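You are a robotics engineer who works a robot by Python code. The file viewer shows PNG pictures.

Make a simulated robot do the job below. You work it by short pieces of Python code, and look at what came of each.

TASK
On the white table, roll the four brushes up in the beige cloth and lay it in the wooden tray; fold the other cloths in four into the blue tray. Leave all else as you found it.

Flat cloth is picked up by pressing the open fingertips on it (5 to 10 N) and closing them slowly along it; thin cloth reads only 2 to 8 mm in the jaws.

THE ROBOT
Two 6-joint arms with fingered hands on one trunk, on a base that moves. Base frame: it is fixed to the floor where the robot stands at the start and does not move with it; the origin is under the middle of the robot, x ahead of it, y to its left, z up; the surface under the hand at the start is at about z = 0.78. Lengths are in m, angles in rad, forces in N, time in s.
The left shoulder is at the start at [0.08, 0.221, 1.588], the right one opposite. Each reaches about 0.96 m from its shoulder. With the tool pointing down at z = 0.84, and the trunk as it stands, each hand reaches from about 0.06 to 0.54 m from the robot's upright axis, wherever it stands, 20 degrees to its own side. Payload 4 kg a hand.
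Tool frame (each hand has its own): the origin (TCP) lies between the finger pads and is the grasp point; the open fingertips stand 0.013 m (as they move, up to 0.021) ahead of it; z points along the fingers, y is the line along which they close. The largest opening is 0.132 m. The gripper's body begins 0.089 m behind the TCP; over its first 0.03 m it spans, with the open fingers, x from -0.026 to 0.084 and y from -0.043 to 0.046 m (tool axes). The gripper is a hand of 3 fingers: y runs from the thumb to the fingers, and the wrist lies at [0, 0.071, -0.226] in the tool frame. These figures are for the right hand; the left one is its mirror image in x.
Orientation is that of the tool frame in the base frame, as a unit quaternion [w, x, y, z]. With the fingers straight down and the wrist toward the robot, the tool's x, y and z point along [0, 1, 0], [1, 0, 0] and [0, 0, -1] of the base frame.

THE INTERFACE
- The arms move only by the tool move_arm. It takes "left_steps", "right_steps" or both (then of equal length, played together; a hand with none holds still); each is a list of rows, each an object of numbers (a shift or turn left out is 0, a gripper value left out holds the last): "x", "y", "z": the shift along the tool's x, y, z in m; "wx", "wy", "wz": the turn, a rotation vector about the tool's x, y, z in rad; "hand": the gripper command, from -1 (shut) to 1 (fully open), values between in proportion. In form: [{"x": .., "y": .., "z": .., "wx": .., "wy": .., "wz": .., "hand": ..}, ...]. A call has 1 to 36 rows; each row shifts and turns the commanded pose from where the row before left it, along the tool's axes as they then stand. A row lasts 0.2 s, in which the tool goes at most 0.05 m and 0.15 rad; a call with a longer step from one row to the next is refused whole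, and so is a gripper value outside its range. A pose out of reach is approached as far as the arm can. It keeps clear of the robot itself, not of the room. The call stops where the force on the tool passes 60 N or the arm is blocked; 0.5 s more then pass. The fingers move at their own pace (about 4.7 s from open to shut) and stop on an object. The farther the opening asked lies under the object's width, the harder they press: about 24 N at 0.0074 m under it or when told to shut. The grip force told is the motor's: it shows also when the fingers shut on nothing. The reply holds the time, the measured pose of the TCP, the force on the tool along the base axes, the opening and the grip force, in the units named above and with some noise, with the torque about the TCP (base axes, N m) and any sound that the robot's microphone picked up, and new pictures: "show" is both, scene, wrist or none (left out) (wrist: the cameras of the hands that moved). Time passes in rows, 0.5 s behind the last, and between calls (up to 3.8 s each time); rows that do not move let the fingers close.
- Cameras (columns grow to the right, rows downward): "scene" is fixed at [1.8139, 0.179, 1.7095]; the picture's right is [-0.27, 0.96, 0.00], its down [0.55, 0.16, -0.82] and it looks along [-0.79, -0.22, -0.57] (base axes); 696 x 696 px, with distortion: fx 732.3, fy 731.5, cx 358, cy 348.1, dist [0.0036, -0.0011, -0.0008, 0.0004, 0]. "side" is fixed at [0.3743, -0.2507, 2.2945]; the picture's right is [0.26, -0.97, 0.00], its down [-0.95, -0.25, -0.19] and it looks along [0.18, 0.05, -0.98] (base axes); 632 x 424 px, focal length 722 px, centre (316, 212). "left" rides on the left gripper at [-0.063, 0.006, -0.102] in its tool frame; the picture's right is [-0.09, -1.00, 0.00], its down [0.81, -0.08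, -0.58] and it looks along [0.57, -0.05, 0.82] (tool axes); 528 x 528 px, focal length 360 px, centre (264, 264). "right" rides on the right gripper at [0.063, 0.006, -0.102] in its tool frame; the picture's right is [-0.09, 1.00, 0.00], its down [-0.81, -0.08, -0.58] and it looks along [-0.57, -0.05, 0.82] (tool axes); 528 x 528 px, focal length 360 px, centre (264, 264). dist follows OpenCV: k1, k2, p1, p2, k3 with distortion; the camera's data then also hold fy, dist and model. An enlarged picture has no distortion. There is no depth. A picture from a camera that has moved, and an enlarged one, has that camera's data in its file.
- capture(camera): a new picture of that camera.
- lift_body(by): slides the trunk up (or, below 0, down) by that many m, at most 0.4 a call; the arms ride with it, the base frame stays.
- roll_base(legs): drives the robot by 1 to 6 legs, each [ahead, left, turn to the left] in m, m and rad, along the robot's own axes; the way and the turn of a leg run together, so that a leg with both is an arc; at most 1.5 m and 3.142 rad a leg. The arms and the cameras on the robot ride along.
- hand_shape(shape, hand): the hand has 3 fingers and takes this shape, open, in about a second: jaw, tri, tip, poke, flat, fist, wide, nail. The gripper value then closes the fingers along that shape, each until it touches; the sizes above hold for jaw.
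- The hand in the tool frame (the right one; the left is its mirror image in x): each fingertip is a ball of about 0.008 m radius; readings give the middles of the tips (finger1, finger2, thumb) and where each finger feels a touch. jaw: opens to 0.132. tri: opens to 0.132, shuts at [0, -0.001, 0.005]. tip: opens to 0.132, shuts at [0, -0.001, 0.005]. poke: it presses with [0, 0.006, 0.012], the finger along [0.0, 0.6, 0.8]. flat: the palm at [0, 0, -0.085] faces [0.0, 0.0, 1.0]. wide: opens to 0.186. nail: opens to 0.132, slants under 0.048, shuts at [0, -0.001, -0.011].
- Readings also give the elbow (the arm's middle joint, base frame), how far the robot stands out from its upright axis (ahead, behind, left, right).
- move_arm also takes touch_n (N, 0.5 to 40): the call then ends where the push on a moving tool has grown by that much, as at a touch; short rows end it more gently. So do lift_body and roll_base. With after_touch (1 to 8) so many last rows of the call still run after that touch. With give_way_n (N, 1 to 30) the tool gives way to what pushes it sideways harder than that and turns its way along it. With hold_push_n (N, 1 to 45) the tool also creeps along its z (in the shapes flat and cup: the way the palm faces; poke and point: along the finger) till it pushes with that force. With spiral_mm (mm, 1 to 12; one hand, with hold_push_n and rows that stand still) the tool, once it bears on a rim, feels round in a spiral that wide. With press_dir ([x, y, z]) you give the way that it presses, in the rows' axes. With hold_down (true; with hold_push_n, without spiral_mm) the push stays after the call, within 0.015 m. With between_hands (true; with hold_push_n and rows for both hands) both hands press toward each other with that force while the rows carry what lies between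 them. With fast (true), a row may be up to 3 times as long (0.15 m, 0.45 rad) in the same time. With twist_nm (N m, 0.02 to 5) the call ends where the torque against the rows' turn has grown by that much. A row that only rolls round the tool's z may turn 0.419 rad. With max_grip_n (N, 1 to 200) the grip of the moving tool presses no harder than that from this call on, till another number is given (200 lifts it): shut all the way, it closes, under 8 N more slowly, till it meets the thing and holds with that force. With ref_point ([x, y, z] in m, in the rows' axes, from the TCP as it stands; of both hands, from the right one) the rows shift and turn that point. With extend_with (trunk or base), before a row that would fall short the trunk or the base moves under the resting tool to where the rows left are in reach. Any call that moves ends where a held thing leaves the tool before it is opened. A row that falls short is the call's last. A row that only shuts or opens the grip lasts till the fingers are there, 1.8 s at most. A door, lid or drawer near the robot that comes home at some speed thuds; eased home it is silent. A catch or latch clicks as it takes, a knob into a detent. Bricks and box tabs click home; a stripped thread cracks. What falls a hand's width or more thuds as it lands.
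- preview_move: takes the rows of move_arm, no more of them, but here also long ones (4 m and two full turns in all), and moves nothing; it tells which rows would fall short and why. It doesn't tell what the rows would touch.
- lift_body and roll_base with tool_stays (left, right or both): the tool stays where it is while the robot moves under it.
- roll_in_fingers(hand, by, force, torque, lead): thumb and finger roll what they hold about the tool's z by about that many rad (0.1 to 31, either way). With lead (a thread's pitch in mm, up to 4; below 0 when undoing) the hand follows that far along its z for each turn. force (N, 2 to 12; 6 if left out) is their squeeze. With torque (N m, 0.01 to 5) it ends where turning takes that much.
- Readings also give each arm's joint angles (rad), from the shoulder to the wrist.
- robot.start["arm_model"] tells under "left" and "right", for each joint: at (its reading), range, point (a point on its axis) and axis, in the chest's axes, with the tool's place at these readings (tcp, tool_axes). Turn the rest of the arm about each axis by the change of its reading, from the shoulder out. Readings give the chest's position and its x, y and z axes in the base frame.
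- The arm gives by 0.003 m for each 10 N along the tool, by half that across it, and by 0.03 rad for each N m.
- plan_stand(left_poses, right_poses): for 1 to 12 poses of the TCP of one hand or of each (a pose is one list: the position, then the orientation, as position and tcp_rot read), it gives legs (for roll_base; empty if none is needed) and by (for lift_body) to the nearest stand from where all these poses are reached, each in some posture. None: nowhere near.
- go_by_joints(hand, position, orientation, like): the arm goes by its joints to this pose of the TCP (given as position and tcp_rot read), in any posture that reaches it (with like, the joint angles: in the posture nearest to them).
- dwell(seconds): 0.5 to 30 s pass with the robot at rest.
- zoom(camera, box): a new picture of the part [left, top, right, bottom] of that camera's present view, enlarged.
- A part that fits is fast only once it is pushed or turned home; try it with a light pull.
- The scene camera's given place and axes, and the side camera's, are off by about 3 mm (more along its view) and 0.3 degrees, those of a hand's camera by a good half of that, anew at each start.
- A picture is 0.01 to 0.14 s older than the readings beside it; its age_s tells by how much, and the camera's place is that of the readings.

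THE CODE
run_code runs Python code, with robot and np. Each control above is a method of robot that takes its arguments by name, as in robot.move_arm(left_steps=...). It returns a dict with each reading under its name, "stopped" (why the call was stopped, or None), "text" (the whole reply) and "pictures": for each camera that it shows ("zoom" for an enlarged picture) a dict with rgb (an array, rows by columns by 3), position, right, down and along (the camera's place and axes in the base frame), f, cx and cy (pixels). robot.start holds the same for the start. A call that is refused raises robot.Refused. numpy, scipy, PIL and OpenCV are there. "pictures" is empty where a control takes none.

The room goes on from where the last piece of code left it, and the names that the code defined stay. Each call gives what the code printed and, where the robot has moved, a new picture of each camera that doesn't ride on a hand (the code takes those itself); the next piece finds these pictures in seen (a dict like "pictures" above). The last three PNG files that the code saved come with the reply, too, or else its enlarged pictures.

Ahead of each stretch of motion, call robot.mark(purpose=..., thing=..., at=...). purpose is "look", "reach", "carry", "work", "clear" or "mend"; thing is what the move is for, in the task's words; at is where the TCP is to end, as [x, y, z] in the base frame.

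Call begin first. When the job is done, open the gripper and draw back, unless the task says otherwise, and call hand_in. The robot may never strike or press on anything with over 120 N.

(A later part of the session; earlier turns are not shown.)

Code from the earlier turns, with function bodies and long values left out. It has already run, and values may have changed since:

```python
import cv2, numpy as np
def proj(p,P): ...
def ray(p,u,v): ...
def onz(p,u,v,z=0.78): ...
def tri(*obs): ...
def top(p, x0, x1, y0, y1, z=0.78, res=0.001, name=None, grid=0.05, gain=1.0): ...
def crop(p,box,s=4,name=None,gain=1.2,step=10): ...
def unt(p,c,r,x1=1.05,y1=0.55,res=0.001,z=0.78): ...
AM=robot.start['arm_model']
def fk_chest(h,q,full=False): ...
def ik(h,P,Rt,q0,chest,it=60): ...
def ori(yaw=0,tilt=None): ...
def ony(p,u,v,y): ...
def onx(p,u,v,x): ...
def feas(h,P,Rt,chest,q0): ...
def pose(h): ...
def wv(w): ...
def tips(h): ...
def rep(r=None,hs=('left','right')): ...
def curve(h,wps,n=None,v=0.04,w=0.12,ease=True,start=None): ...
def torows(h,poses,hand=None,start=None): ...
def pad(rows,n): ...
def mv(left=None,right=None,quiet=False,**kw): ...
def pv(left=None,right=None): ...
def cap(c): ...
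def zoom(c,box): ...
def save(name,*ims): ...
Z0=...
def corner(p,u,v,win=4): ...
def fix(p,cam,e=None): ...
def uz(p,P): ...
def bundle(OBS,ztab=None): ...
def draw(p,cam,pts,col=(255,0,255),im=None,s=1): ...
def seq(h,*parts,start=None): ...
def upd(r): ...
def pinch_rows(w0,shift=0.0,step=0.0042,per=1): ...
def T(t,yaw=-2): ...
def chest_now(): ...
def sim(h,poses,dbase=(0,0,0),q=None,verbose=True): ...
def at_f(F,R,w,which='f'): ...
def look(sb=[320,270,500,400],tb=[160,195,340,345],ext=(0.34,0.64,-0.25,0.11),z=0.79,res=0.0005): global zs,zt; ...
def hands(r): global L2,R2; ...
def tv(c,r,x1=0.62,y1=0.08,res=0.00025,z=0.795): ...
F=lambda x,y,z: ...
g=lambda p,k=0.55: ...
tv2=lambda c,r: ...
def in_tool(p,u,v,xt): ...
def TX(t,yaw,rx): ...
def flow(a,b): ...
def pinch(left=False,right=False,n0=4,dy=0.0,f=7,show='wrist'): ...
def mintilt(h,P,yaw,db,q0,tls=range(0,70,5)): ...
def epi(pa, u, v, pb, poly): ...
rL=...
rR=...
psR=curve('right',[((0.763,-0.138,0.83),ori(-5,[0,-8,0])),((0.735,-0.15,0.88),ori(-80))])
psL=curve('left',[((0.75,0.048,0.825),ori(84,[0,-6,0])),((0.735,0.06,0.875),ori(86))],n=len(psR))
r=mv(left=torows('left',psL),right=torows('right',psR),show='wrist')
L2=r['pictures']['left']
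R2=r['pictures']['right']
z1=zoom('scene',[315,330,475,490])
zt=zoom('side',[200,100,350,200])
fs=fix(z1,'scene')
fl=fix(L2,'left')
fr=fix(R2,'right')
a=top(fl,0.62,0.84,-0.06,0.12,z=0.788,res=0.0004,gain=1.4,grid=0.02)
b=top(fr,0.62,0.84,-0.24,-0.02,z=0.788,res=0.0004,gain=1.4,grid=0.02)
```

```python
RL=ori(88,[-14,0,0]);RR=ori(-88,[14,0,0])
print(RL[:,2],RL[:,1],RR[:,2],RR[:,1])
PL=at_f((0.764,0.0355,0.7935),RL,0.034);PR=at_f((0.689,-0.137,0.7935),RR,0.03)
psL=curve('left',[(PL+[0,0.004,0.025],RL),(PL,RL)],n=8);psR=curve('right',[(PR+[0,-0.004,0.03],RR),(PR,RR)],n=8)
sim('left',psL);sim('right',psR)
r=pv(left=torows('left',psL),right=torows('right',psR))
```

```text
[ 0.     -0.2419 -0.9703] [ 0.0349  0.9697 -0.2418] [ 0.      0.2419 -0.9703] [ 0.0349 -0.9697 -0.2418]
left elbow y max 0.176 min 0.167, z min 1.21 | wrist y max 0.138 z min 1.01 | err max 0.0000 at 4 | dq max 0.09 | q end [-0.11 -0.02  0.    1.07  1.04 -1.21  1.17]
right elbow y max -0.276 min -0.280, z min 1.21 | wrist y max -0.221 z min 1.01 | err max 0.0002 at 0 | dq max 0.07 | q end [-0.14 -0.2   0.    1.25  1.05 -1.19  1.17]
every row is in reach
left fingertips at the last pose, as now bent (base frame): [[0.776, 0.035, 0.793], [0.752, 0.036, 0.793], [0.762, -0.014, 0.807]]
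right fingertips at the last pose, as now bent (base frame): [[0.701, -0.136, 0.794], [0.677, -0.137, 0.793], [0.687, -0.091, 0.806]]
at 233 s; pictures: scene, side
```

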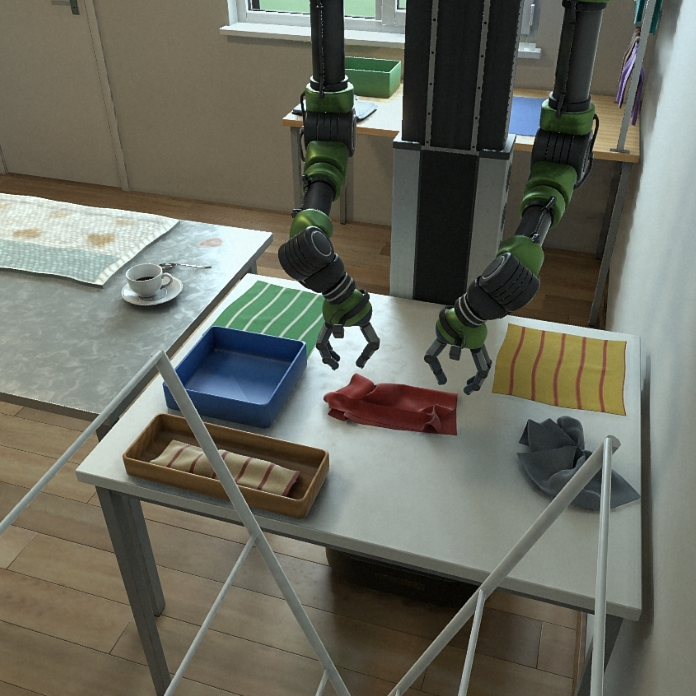

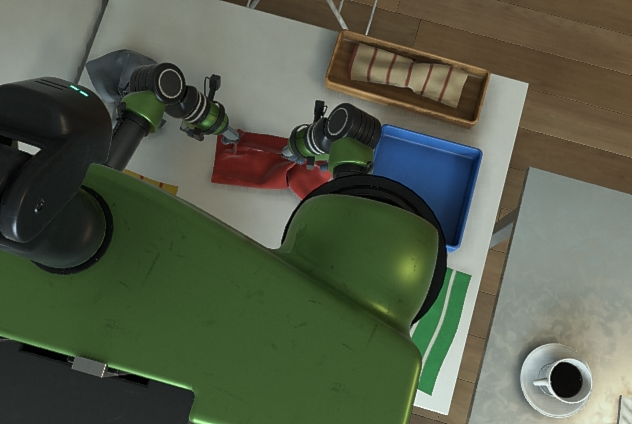

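```python
robot.mark(purpose='reach',thing='red cloth',at=PR.tolist())
r=mv(left=torows('left',psL),right=torows('right',psR))
rL=seq('left',(None,3,None),([(pose('left')[0]+[0.0,0.026,0],None)],7,None))
rR=seq('right',(None,3,None),([(pose('right')[0]+[-0.003,-0.042,0],None)],7,None))
robot.mark(purpose='work',thing='red cloth: smooth it',at=(PR+[0,-0.042,0]).tolist())
r=mv(left=rL,right=rR,hold_push_n=4,show='wrist')
L2=r['pictures']['left'];R2=r['pictures']['right'];save('h.png',g(L2,0.7),g(R2,0.7))
z1=zoom('scene',[315,330,475,490]);zt=zoom('side',[200,100,350,200])
save('z.png',g(z1,0.65),g(zt,0.8))
```

```text
stopped: None | t 234.7 | base [0.3777, -0.049, -0.01] chest z 1.5845
left [0.7636 0.0123 0.8046] z [-0.   -0.24 -0.97] y [ 0.04  0.97 -0.24] F [0.1, 1.2, 0.6] w 0.034 g 0.2 q [-0.112, -0.028, 0.0, 1.086, 1.031, -1.208, 1.178]
    tips [[0.7764, 0.0352, 0.794], [0.7522, 0.0355, 0.7937], [0.7623, -0.0134, 0.807]]
right [ 0.6878 -0.1157  0.804 ] z [ 0.    0.24 -0.97] y [ 0.04 -0.97 -0.24] F [0.2, -1.1, 0.9] w 0.03 g 0.2 q [-0.145, -0.215, 0.0, 1.262, 1.045, -1.192, 1.171]
    tips [[0.7012, -0.1363, 0.7941], [0.6773, -0.1368, 0.7937], [0.6865, -0.0908, 0.8053]]
stopped: None | t 237.3 | base [0.3777, -0.049, -0.01] chest z 1.5846
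left [0.7635 0.0368 0.7996] z [ 0.   -0.24 -0.97] y [ 0.04  0.97 -0.24] F [-0.3, -1.9, 8.1] w 0.034 g 0.1 q [-0.033, -0.021, 0.0, 1.059, 1.009, -1.255, 1.121]
    tips [[0.776, 0.057, 0.7905], [0.7528, 0.0597, 0.7887], [0.7622, 0.0111, 0.8019]]
right [ 0.6854 -0.1556  0.7997] z [ 0.    0.24 -0.97] y [ 0.04 -0.97 -0.24] F [0.6, 1.4, 8.7] w 0.03 g 0.0 q [0.026, -0.216, 0.0, 1.246, 0.99, -1.307, 1.073]
    tips [[0.6982, -0.1742, 0.7898], [0.6746, -0.1755, 0.7914], [0.6841, -0.1307, 0.801]]
at 238 s; pictures: scene, side, h.png, z.png
```

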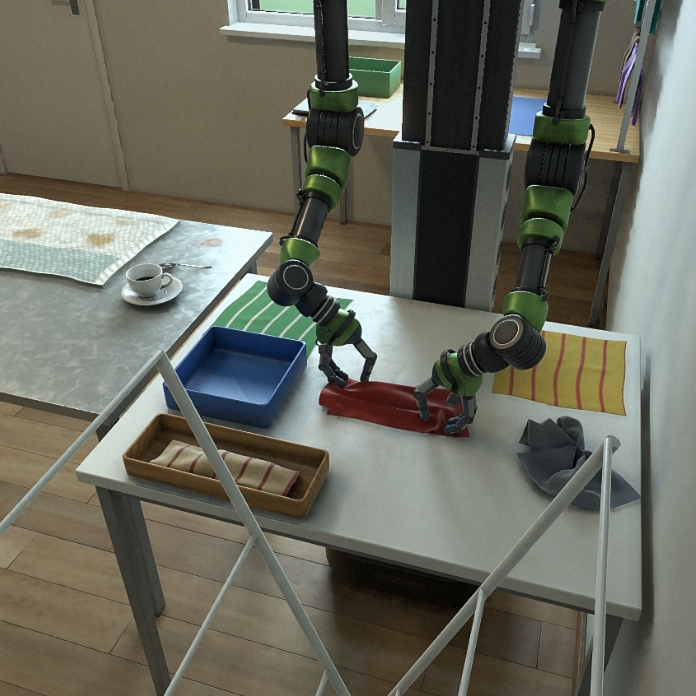

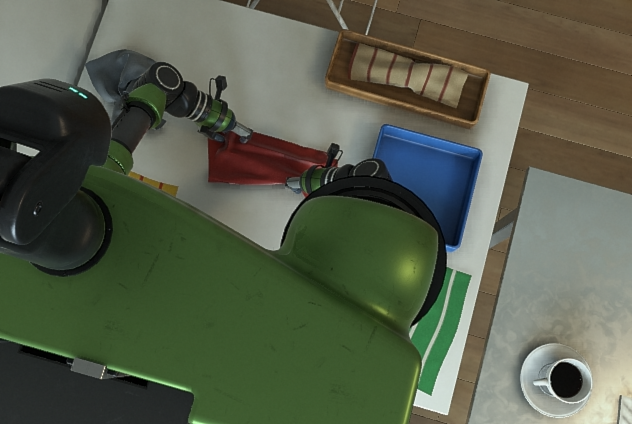

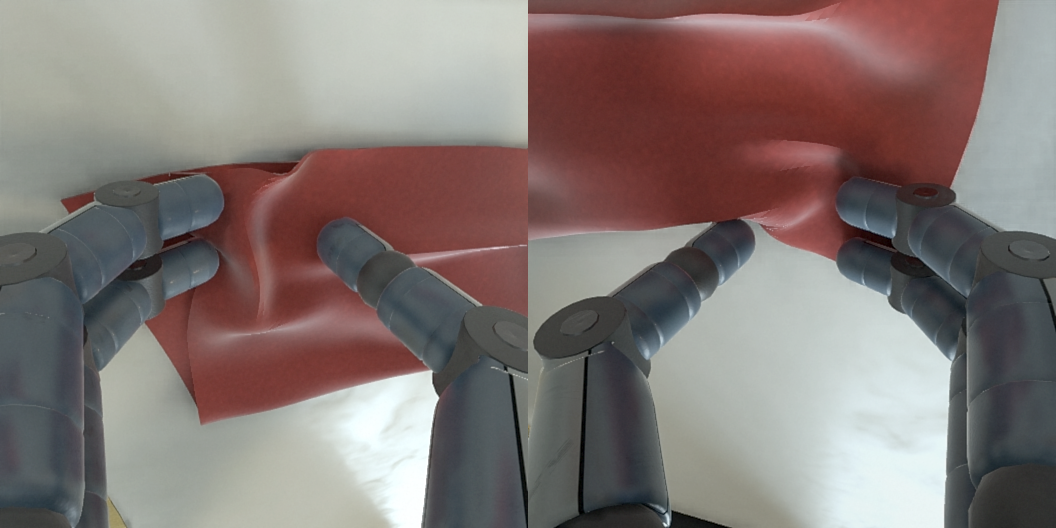

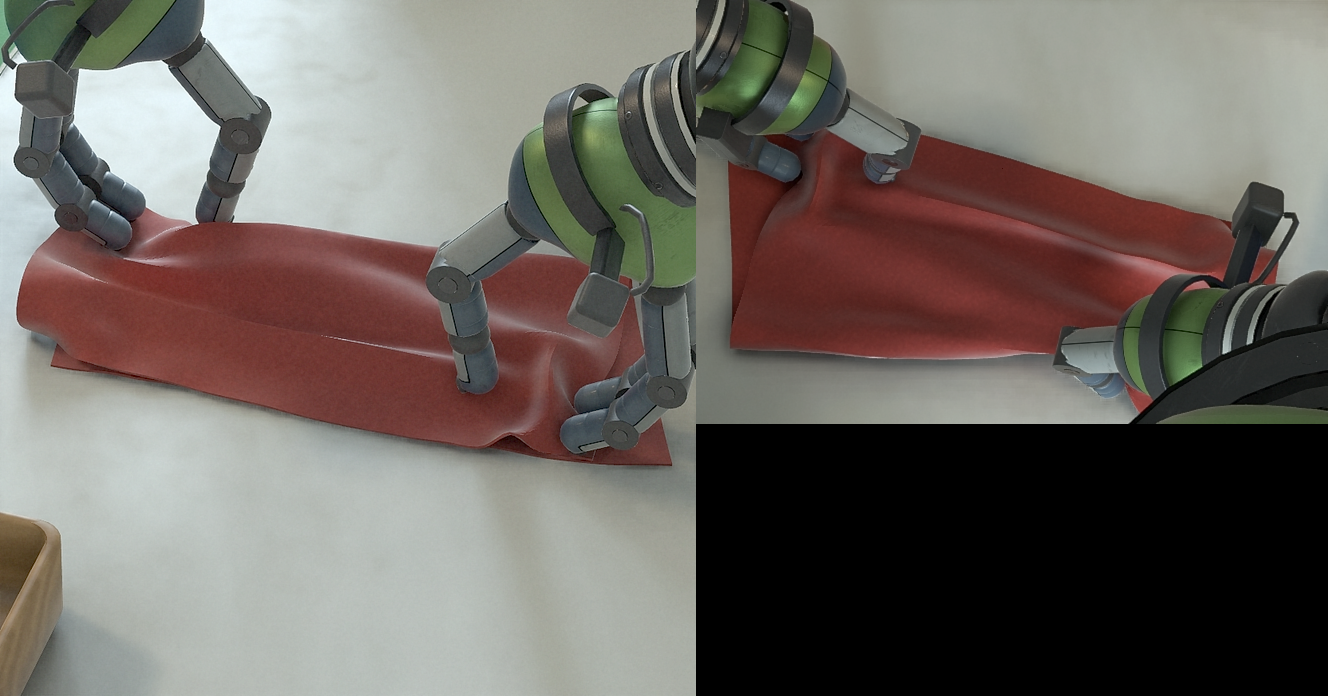

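```python
psR=curve('right',[((0.687,-0.152,0.825),ori(-88,[11,0,0])),((0.715,-0.09,0.86),ori(-89,[2,0,0])),((0.73,-0.06,0.86),ori(-89))],n=9)
psL=curve('left',[((0.763,0.04,0.83),ori(88,[-10,0,0])),((0.76,0.10,0.875),ori(88)),((0.765,0.16,0.885),ori(88))],n=9)
sim('left',psL);sim('right',psR)
robot.mark(purpose='reach',thing='red cloth, middle',at=[0.73,-0.06,0.86])
r=mv(left=torows('left',psL),right=torows('right',psR),show='wrist')
L2=r['pictures']['left'];R2=r['pictures']['right'];save('h.png',g(L2,0.7),g(R2,0.7))
z1=zoom('scene',[315,330,475,490]);zt=zoom('side',[200,100,350,200])
save('z.png',g(z1,0.65),g(zt,0.8))
fs=fix(z1,'scene');fl=fix(L2,'left');fr=fix(R2,'right');ft=fix(zt,'side')
save('a.png',top(fs,0.62,0.84,-0.24,0.12,z=0.785,res=0.0005,gain=1.5,grid=0.02),top(fr,0.62,0.84,-0.24,0.12,z=0.786,res=0.0005,gain=1.4,grid=0.02))
```

```text
left elbow y max 0.171 min 0.168, z min 1.21 | wrist y max 0.231 z min 1.02 | err max 0.0000 at 1 | dq max 0.10 | q end [ 0.2  -0.14  0.    1.53  0.68 -1.58  1.28]
right elbow y max -0.270 min -0.285, z min 1.21 | wrist y max -0.131 z min 1.01 | err max 0.0000 at 4 | dq max 0.12 | q end [-0.48 -0.13  0.    1.44  0.71 -1.09  1.75]
stopped: None | t 240.0 | base [0.3776, -0.049, -0.01] chest z 1.5845
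left [0.7643 0.1604 0.8821] z [-0.01 -0.   -1.  ] y [ 0.04  1.   -0.  ] F [0.0, -0.2, 0.0] w 0.034 g 0.1 q [0.202, -0.145, 0.0, 1.532, 0.679, -1.58, 1.279]
    tips [[0.7768, 0.1848, 0.8752], [0.7525, 0.1858, 0.8768], [0.763, 0.1348, 0.8784]]
right [ 0.7294 -0.0594  0.8571] z [-0.  0. -1.] y [ 0.02 -1.   -0.  ] F [-0.6, 0.3, 0.4] w 0.0296 g 0.1 q [-0.482, -0.138, 0.0, 1.449, 0.716, -1.08, 1.752]
    tips [[0.7418, -0.082, 0.851], [0.7182, -0.082, 0.8533], [0.7285, -0.0349, 0.8525]]
at 240 s; pictures: scene, side, h.png, z.png, a.png
```

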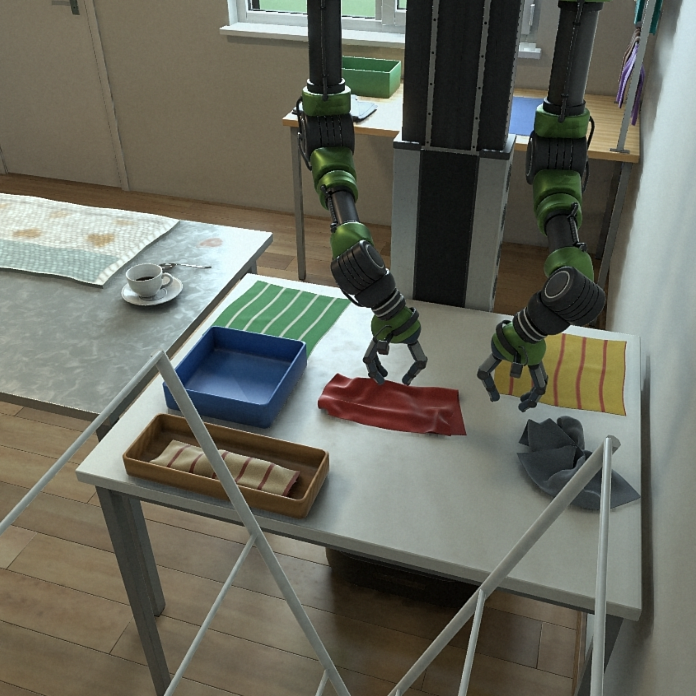

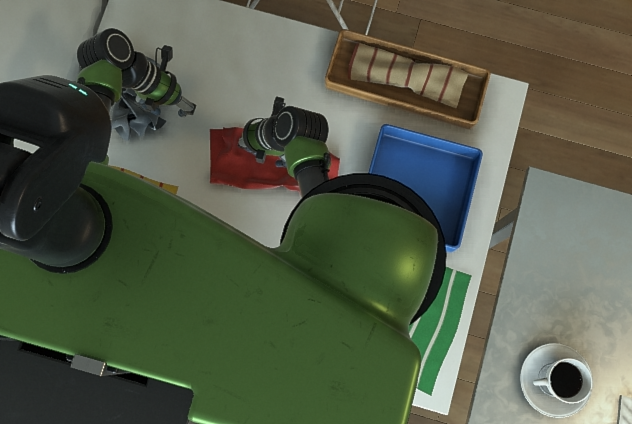

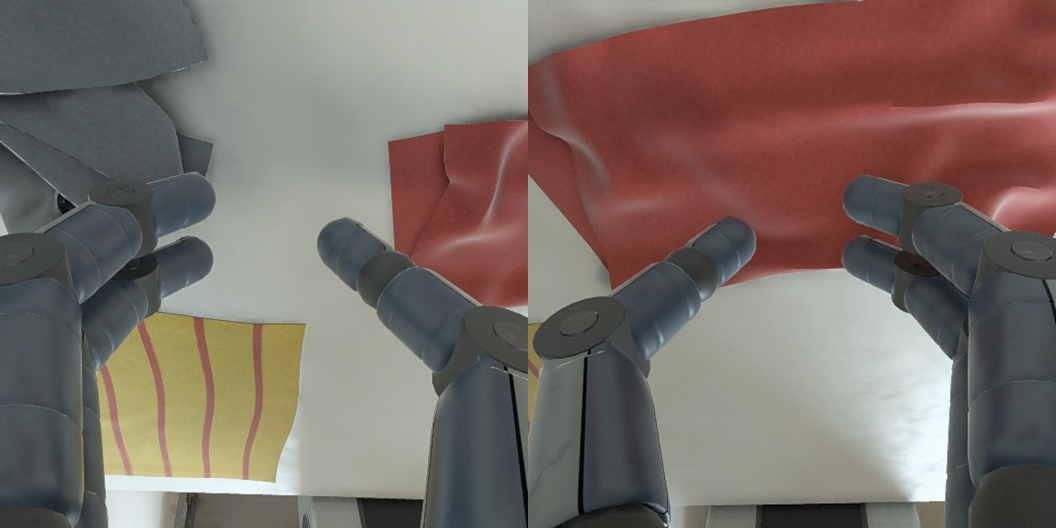

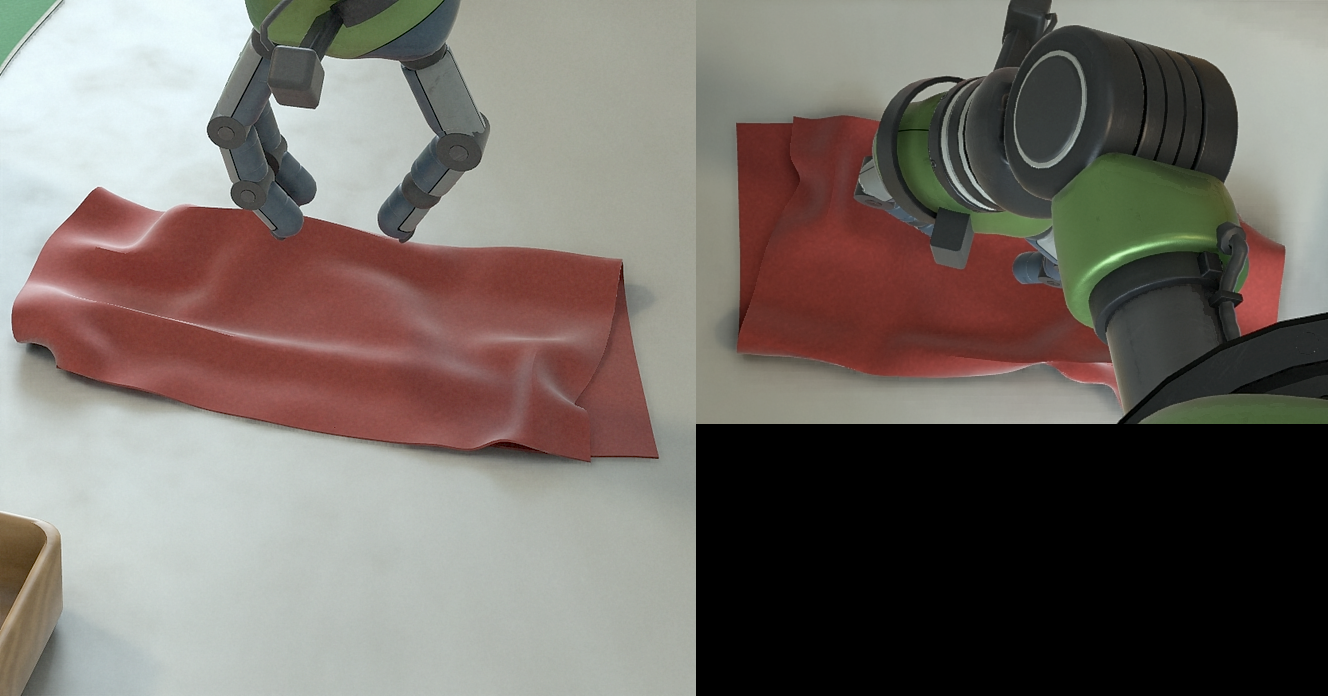

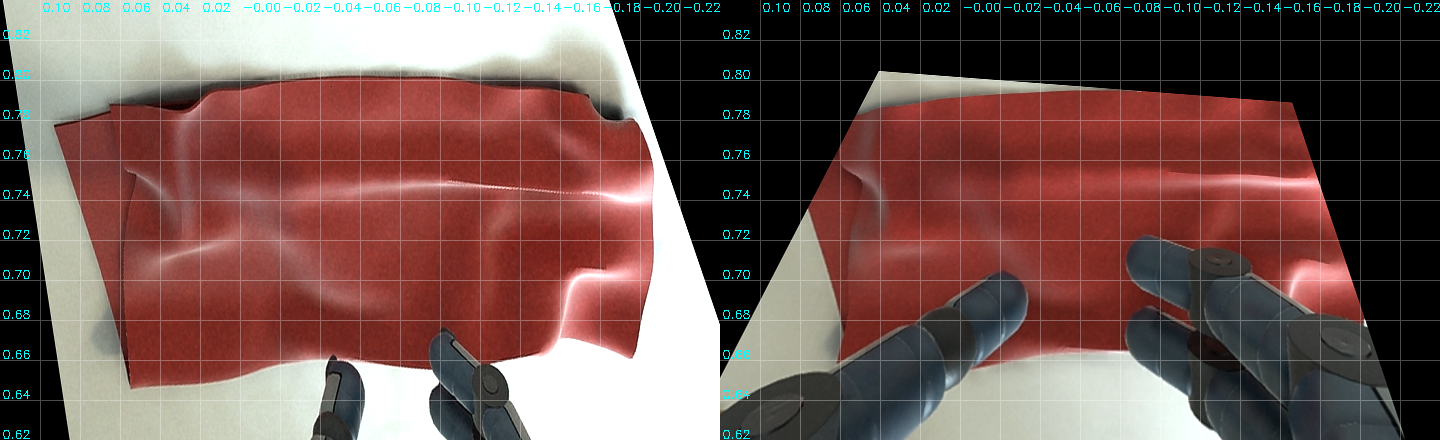

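```python
R=ori(-91)
C=np.array([0.729,-0.063,0.7995])
robot.mark(purpose='reach',thing='red cloth, middle',at=C.tolist())
r=mv(right=seq('right',([(C,R)],5,wv(0.04))))
r=pinch(right=True,n0=4,f=8);Ra=r['pictures']['right']
za=zoom('scene',[315,330,475,490])
robot.mark(purpose='work',thing='red cloth: second fold',at=[0.735,-0.07,0.935])
r=mv(right=seq('right',([((0.729,-0.063,0.86),R),((0.735,-0.075,0.935),ori(-90))],9,None)),show='wrist')
R2=r['pictures']['right'];save('h.png',g(Ra,0.7),g(R2,0.7))
z1=zoom('scene',[315,310,475,470]);save('z.png',g(za,0.65),g(z1,0.65))
```

```text
stopped: None | t 241.4 | base [0.3777, -0.049, -0.01] chest z 1.5845
right [ 0.7294 -0.0635  0.799 ] z [ 0.  0. -1.] y [-0.02 -1.   -0.  ] F [-0.7, 0.2, 0.4] w 0.0389 g 0.0 q [-0.475, -0.073, 0.0, 1.194, 0.796, -0.923, 1.616]
    tips [[0.7413, -0.0912, 0.7927], [0.7173, -0.091, 0.7931], [0.7306, -0.0343, 0.795]]
stopped: None | t 246.8 | base [0.3777, -0.049, -0.01] chest z 1.5846
right [ 0.7304 -0.0628  0.7948] z [ 0.  0. -1.] y [-0.02 -1.   -0.  ] F [-0.9, -1.7, 9.5] w 0.0033 g 24.5 q [-0.473, -0.063, 0.0, 1.168, 0.808, -0.911, 1.599]
    tips [[0.7421, -0.0674, 0.7903], [0.7179, -0.0658, 0.7907], [0.7308, -0.0502, 0.7918]]
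stopped: None | t 249.2 | base [0.3776, -0.049, -0.01] chest z 1.5845
right [ 0.7348 -0.0756  0.9325] z [-0.   -0.01 -1.  ] y [-0.01 -1.    0.01] F [-0.5, 0.1, -0.3] w 0.0033 g 24.5 q [-0.433, -0.199, 0.0, 1.733, 0.653, -1.271, 1.887]
    tips [[0.7466, -0.0801, 0.928], [0.7223, -0.0787, 0.9285], [0.7351, -0.063, 0.9293]]
at 251 s; pictures: scene, side, h.png, z.png
```

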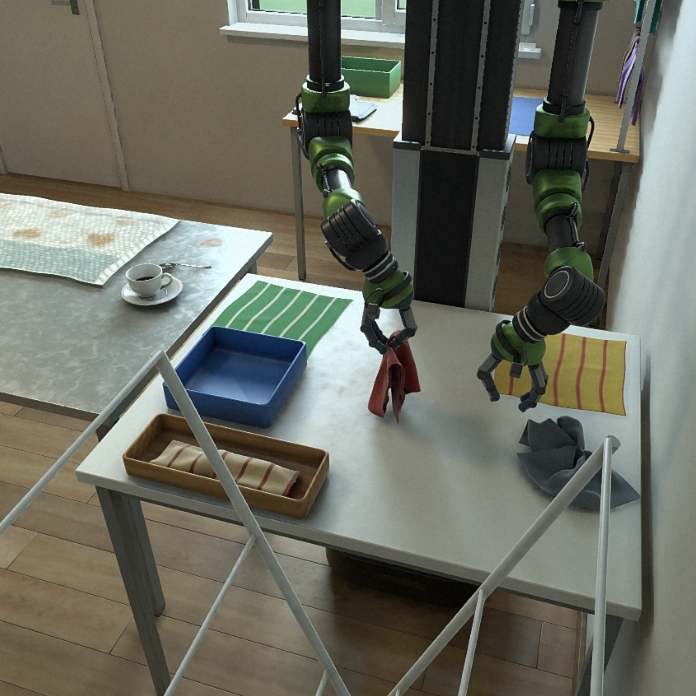

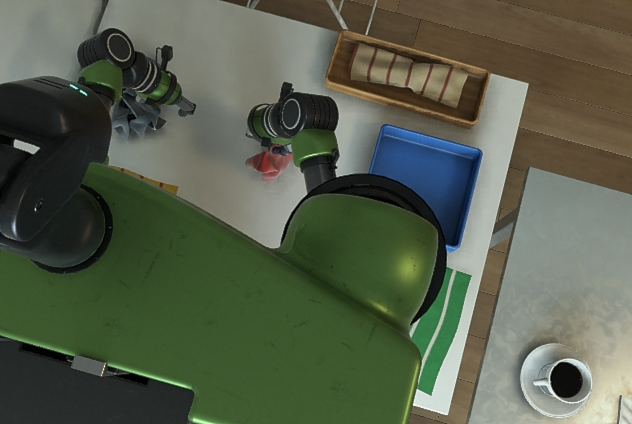

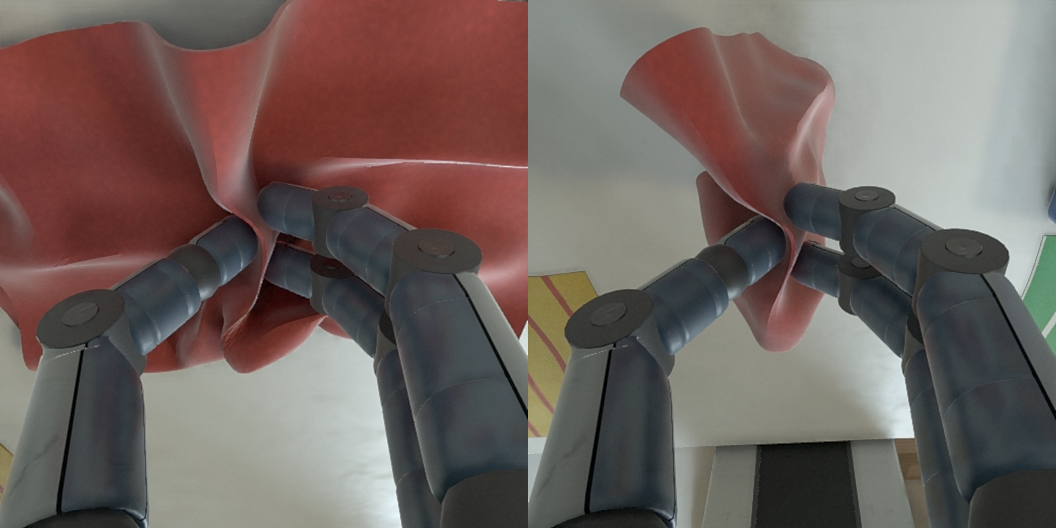

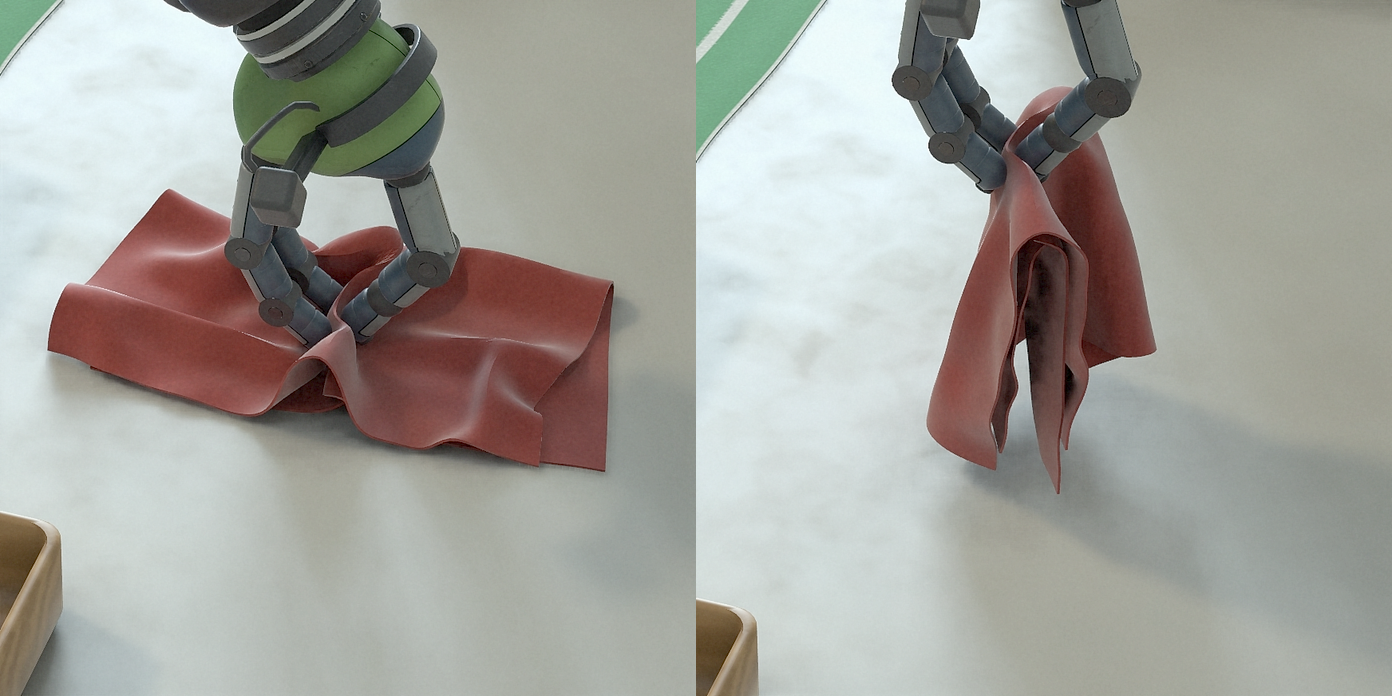

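```python
psR=curve('right',[((0.748,-0.22,0.928),ori(-90)),((0.75,-0.315,0.902),ori(-90)),((0.75,-0.375,0.862),ori(-90)),((0.75,-0.409,0.815),ori(-90))],n=20)
sim('right',psR)
r=pv(right=torows('right',psR))
if 'fall short' not in r['text']:
    robot.mark(purpose='carry',thing='red cloth into the blue tray',at=[0.75,-0.409,0.815])
    r=mv(right=torows('right',psR),show='wrist')
    R2=r['pictures']['right'];save('h.png',g(R2,0.7))
    z1=zoom('scene',[155,285,315,445]);zt=zoom('side',[340,110,520,260]);save('z.png',g(z1,0.65),g(zt,0.7))
```

```text
right elbow y max -0.262 min -0.308, z min 1.21 | wrist y max -0.155 z min 1.04 | err max 0.0000 at 17 | dq max 0.08 | q end [ 0.61  0.07  0.    1.08  0.55 -1.6   0.84]
every row is in reach
right fingertips at the last pose, as now bent (base frame): [[0.763, -0.412, 0.81], [0.739, -0.411, 0.81], [0.75, -0.395, 0.811]]
stopped: None | t 255.6 | base [0.3776, -0.049, -0.01] chest z 1.5845
right [ 0.7507 -0.4084  0.8142] z [-0.  0. -1.] y [ 0. -1. -0.] F [-0.5, 0.0, 0.6] w 0.0033 g 24.4 q [0.609, 0.065, 0.0, 1.091, 0.55, -1.607, 0.841]
    tips [[0.7624, -0.4112, 0.8103], [0.7382, -0.4116, 0.8102], [0.7508, -0.3958, 0.8111]]
at 256 s; pictures: scene, side, h.png, z.png
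```

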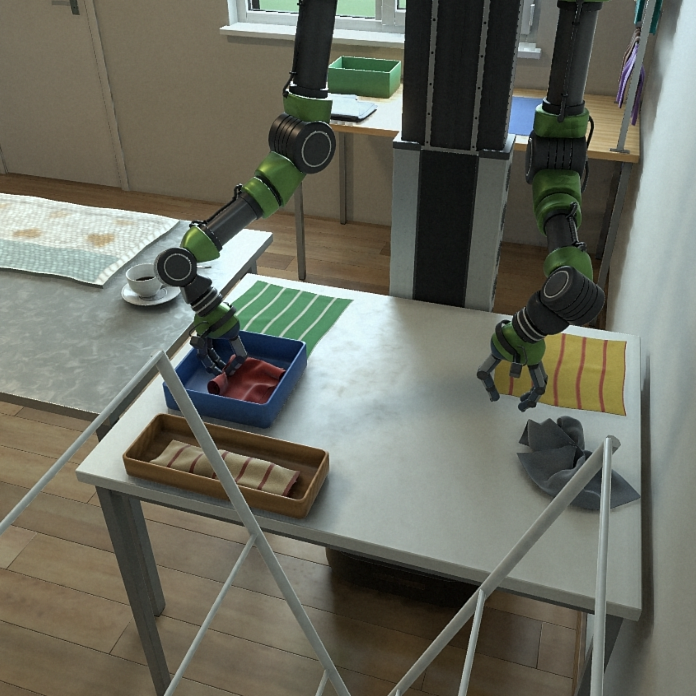

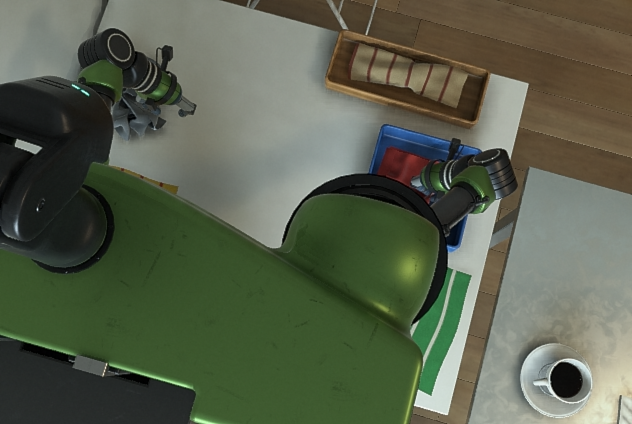

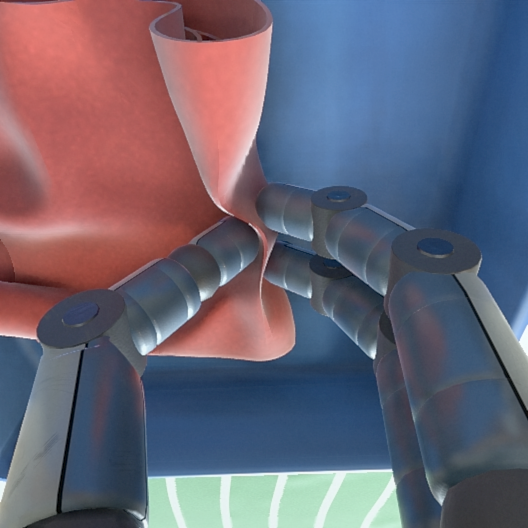

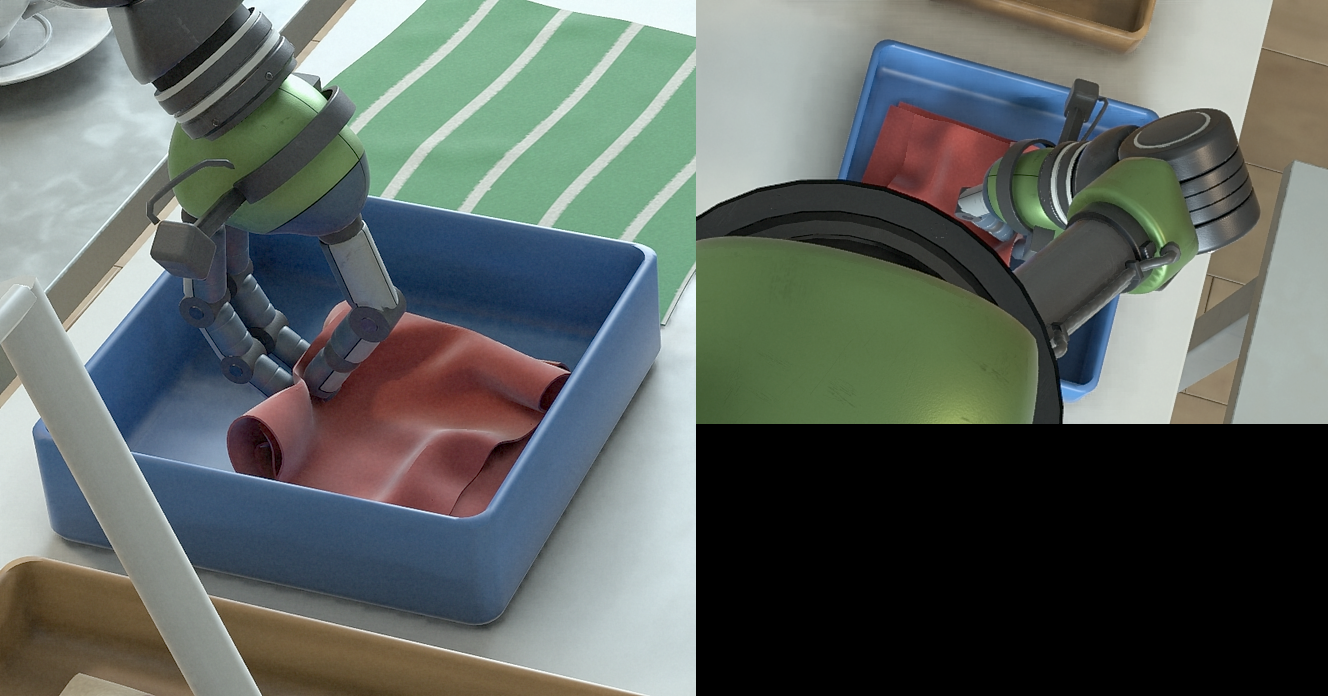

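```python
R=ori(-90)
rows=seq('right',([((0.75,-0.418,0.816),R)],2,None),([((0.75,-0.416,0.818),R)],3,wv(0.026)),([((0.75,-0.418,0.845),R),((0.75,-0.39,0.895),R)],5,None))
robot.mark(purpose='clear',thing='red cloth',at=[0.75,-0.39,0.895])
r=mv(right=rows,show='wrist')
R2=r['pictures']['right'];save('h.png',g(R2,0.7))
z1=zoom('scene',[155,285,315,445]);zt=zoom('side',[340,110,520,260]);save('z.png',g(z1,0.65),g(zt,0.7))
```

```text
stopped: None | t 258.6 | base [0.3777, -0.049, -0.01] chest z 1.5845
right [ 0.7498 -0.3899  0.8947] z [-0. -0. -1.] y [ 0. -1. -0.] F [0.0, -0.5, 0.2] w 0.0259 g 0.1 q [0.567, -0.058, 0.0, 1.484, 0.586, -1.812, 1.021]
    tips [[0.762, -0.4102, 0.8891], [0.7381, -0.4108, 0.8889], [0.7497, -0.3677, 0.8902]]
at 259 s; pictures: scene, side, h.png, z.png
```

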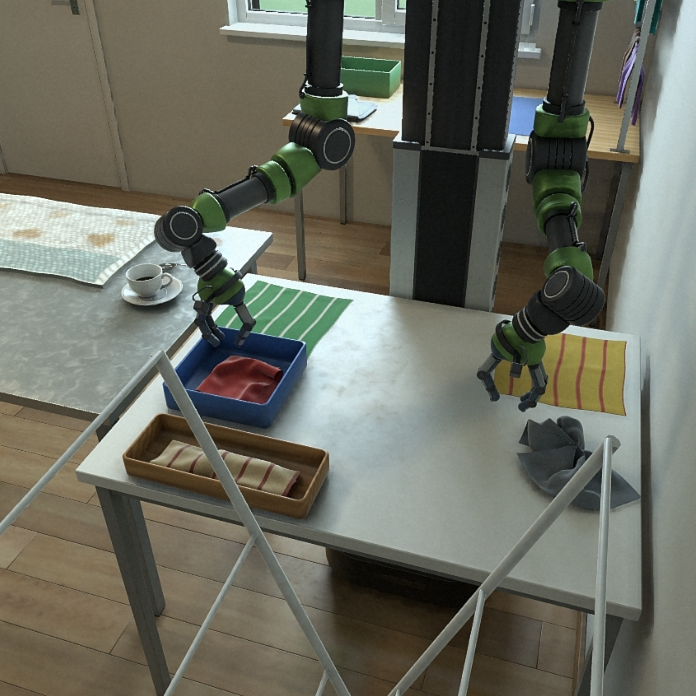

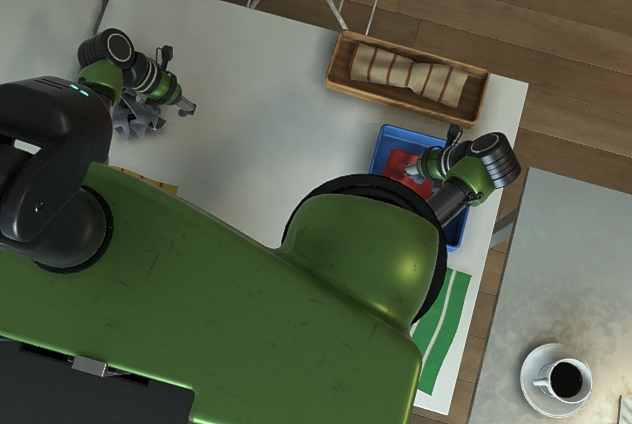

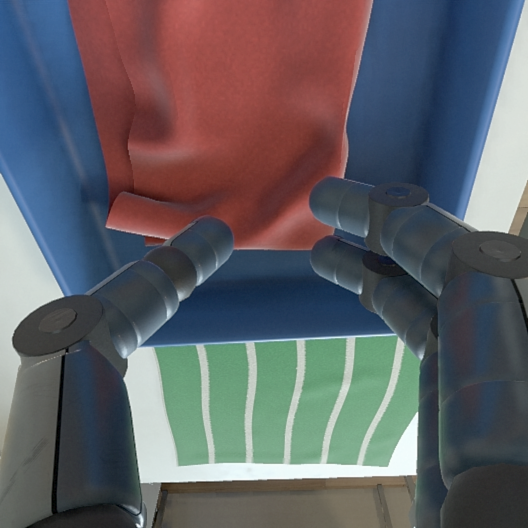

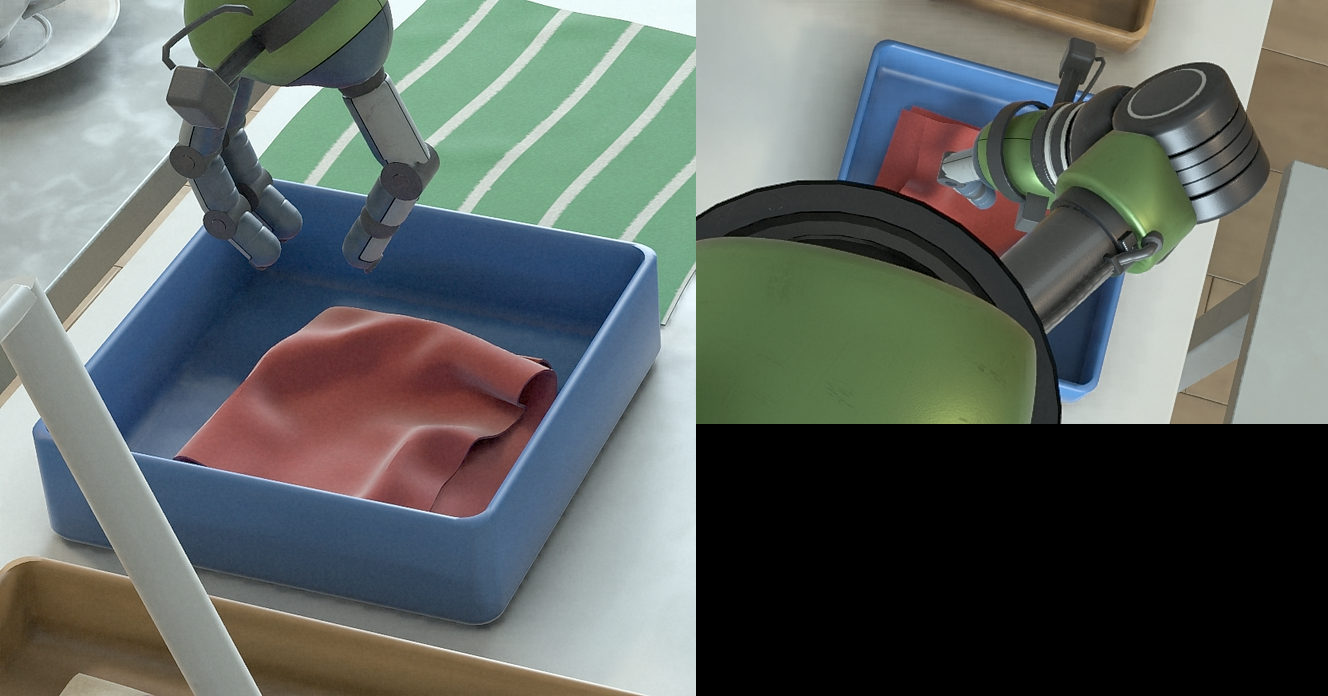

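```python
L2=cap('left');fl=fix(L2,'left');ft0=fix(Z0['grey_sd'],'side');zs=zoom('scene',[505,395,645,535]);fs=fix(zs,'scene')
save('a.png',top(ft0,0.68,0.92,0.15,0.42,z=0.79,res=0.0004,gain=1.7,grid=0.02),g(zs,0.6))
save('b.png',g(L2,0.6))
print('c1',tri((ft0,444,227),(fl,205,62)))
print(mintilt('right',(0.826,0.22,0.797),-69,(0,0,0),[-0.8,0.3,0,0.8,0.7,-0.8,1.5]),mintilt('right',(0.826,0.22,0.797),-69,(0,0,-0.06),[-0.8,0.3,0,0.8,0.7,-0.8,1.5]))
```

```text
c1 (array([0.8057, 0.1879, 0.8005]), [0.001994057658015383, 0.0019940576580155522])
None None
at 259 s; pictures: a.png, b.png
```

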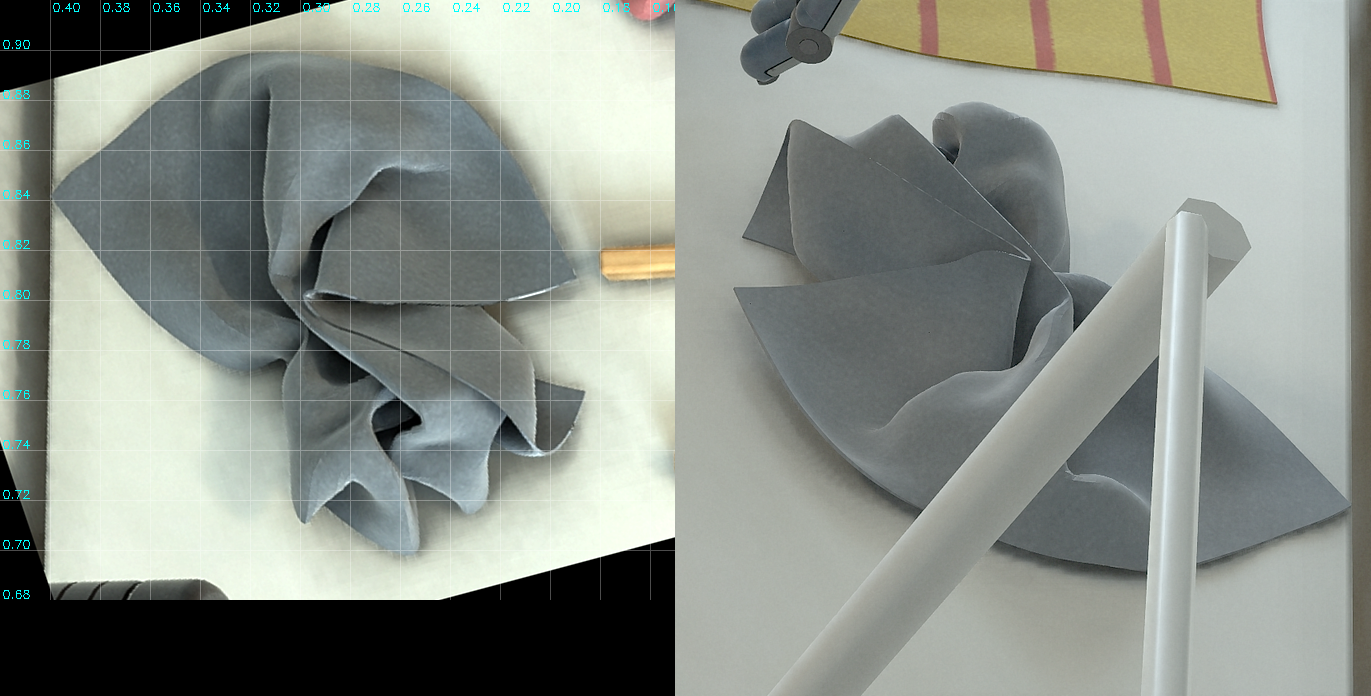

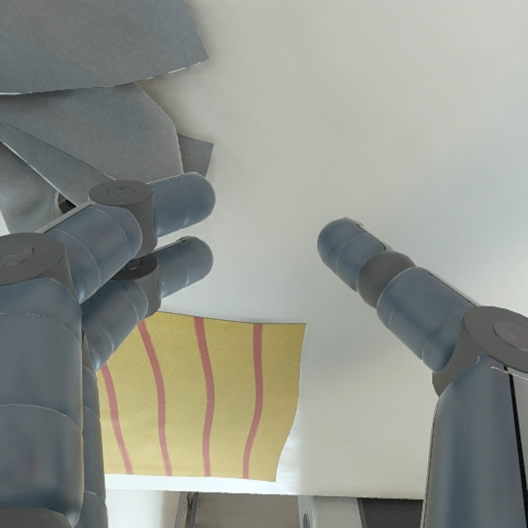

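```python
print(AM['right']['range'])
C=np.array([0.826,0.22,0.797])
for db in [(0,0,0),(0,0,-0.06),(0,0,-0.12),(0,0.1,0),(0,0.1,-0.06)]:
  for yw in (-62,-30):
    ps=curve('right',[((0.78,-0.1,0.9),ori(-80)),((0.81,0.15,0.87),ori(yw)),(C,ori(yw))])
    print(db,yw,end=' ');sim('right',ps,dbase=db)
```

```text
[[-1.8675, 1.8675], [-1.15192, 2.16421], [0.0, 0.0], [0.03491, 2.56563], [-2.86234, 2.86234], [-2.00713, 2.00713], [-3.00197, 3.00197]]
(0, 0, 0) -62 right elbow y max -0.058 min -0.277, z min 1.21 | wrist y max 0.105 z min 1.09 | err max 0.1062 at 20 | dq max 0.40 | q end [-0.82  0.6   0.    0.43  0.68 -0.9   1.55]
(0, 0, 0) -30 right elbow y max -0.060 min -0.277, z min 1.21 | wrist y max 0.116 z min 1.11 | err max 0.1209 at 21 | dq max 0.40 | q end [-0.82  0.59  0.    0.52  0.61 -1.31  1.13]
(0, 0, -0.06) -62 right elbow y max -0.053 min -0.272, z min 1.15 | wrist y max 0.127 z min 1.06 | err max 0.0636 at 20 | dq max 0.40 | q end [-0.82  0.81  0.    0.1   0.84 -0.84  1.38]
(0, 0, -0.06) -30 right elbow y max -0.045 min -0.272, z min 1.15 | wrist y max 0.134 z min 1.08 | err max 0.0857 at 21 | dq max 0.43 | q end [-0.82  0.69  0.    0.43  0.63 -1.34  1.13]
(0, 0, -0.12) -62 right elbow y max -0.039 min -0.272, z min 1.09 | wrist y max 0.148 z min 1.03 | err max 0.0261 at 0 | dq max 0.42 | q end [-0.82  0.91  0.    0.03  0.86 -0.89  1.36]
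(0, 0, -0.12) -30 right elbow y max -0.036 min -0.272, z min 1.09 | wrist y max 0.154 z min 1.05 | err max 0.0495 at 21 | dq max 0.40 | q end [-0.82  0.75  0.    0.43  0.65 -1.4   1.15]
(0, 0.1, 0) -62 right elbow y max 0.003 min -0.221, z min 1.21 | wrist y max 0.136 z min 1.06 | err max 0.0521 at 20 | dq max 0.40 | q end [-0.69  0.54  0.    0.43  0.77 -0.97  1.34]
(0, 0.1, 0) -30 right elbow y max 0.005 min -0.220, z min 1.21 | wrist y max 0.148 z min 1.08 | err max 0.0726 at 21 | dq max 0.44 | q end [-0.7   0.54  0.    0.5   0.61 -1.35  0.99]
(0, 0.1, -0.06) -62 right elbow y max 0.003 min -0.213, z min 1.15 | wrist y max 0.156 z min 1.02 | err max 0.0143 at 0 | dq max 0.42 | q end [-0.69  0.72  0.    0.17  0.88 -0.95  1.21]
(0, 0.1, -0.06) -30 right elbow y max 0.017 min -0.212, z min 1.15 | wrist y max 0.167 z min 1.05 | err max 0.0330 at 21 | dq max 0.40 | q end [-0.7   0.62  0.    0.46  0.63 -1.39  1.  ]
at 259 s; pictures: none, as the robot has not moved
```

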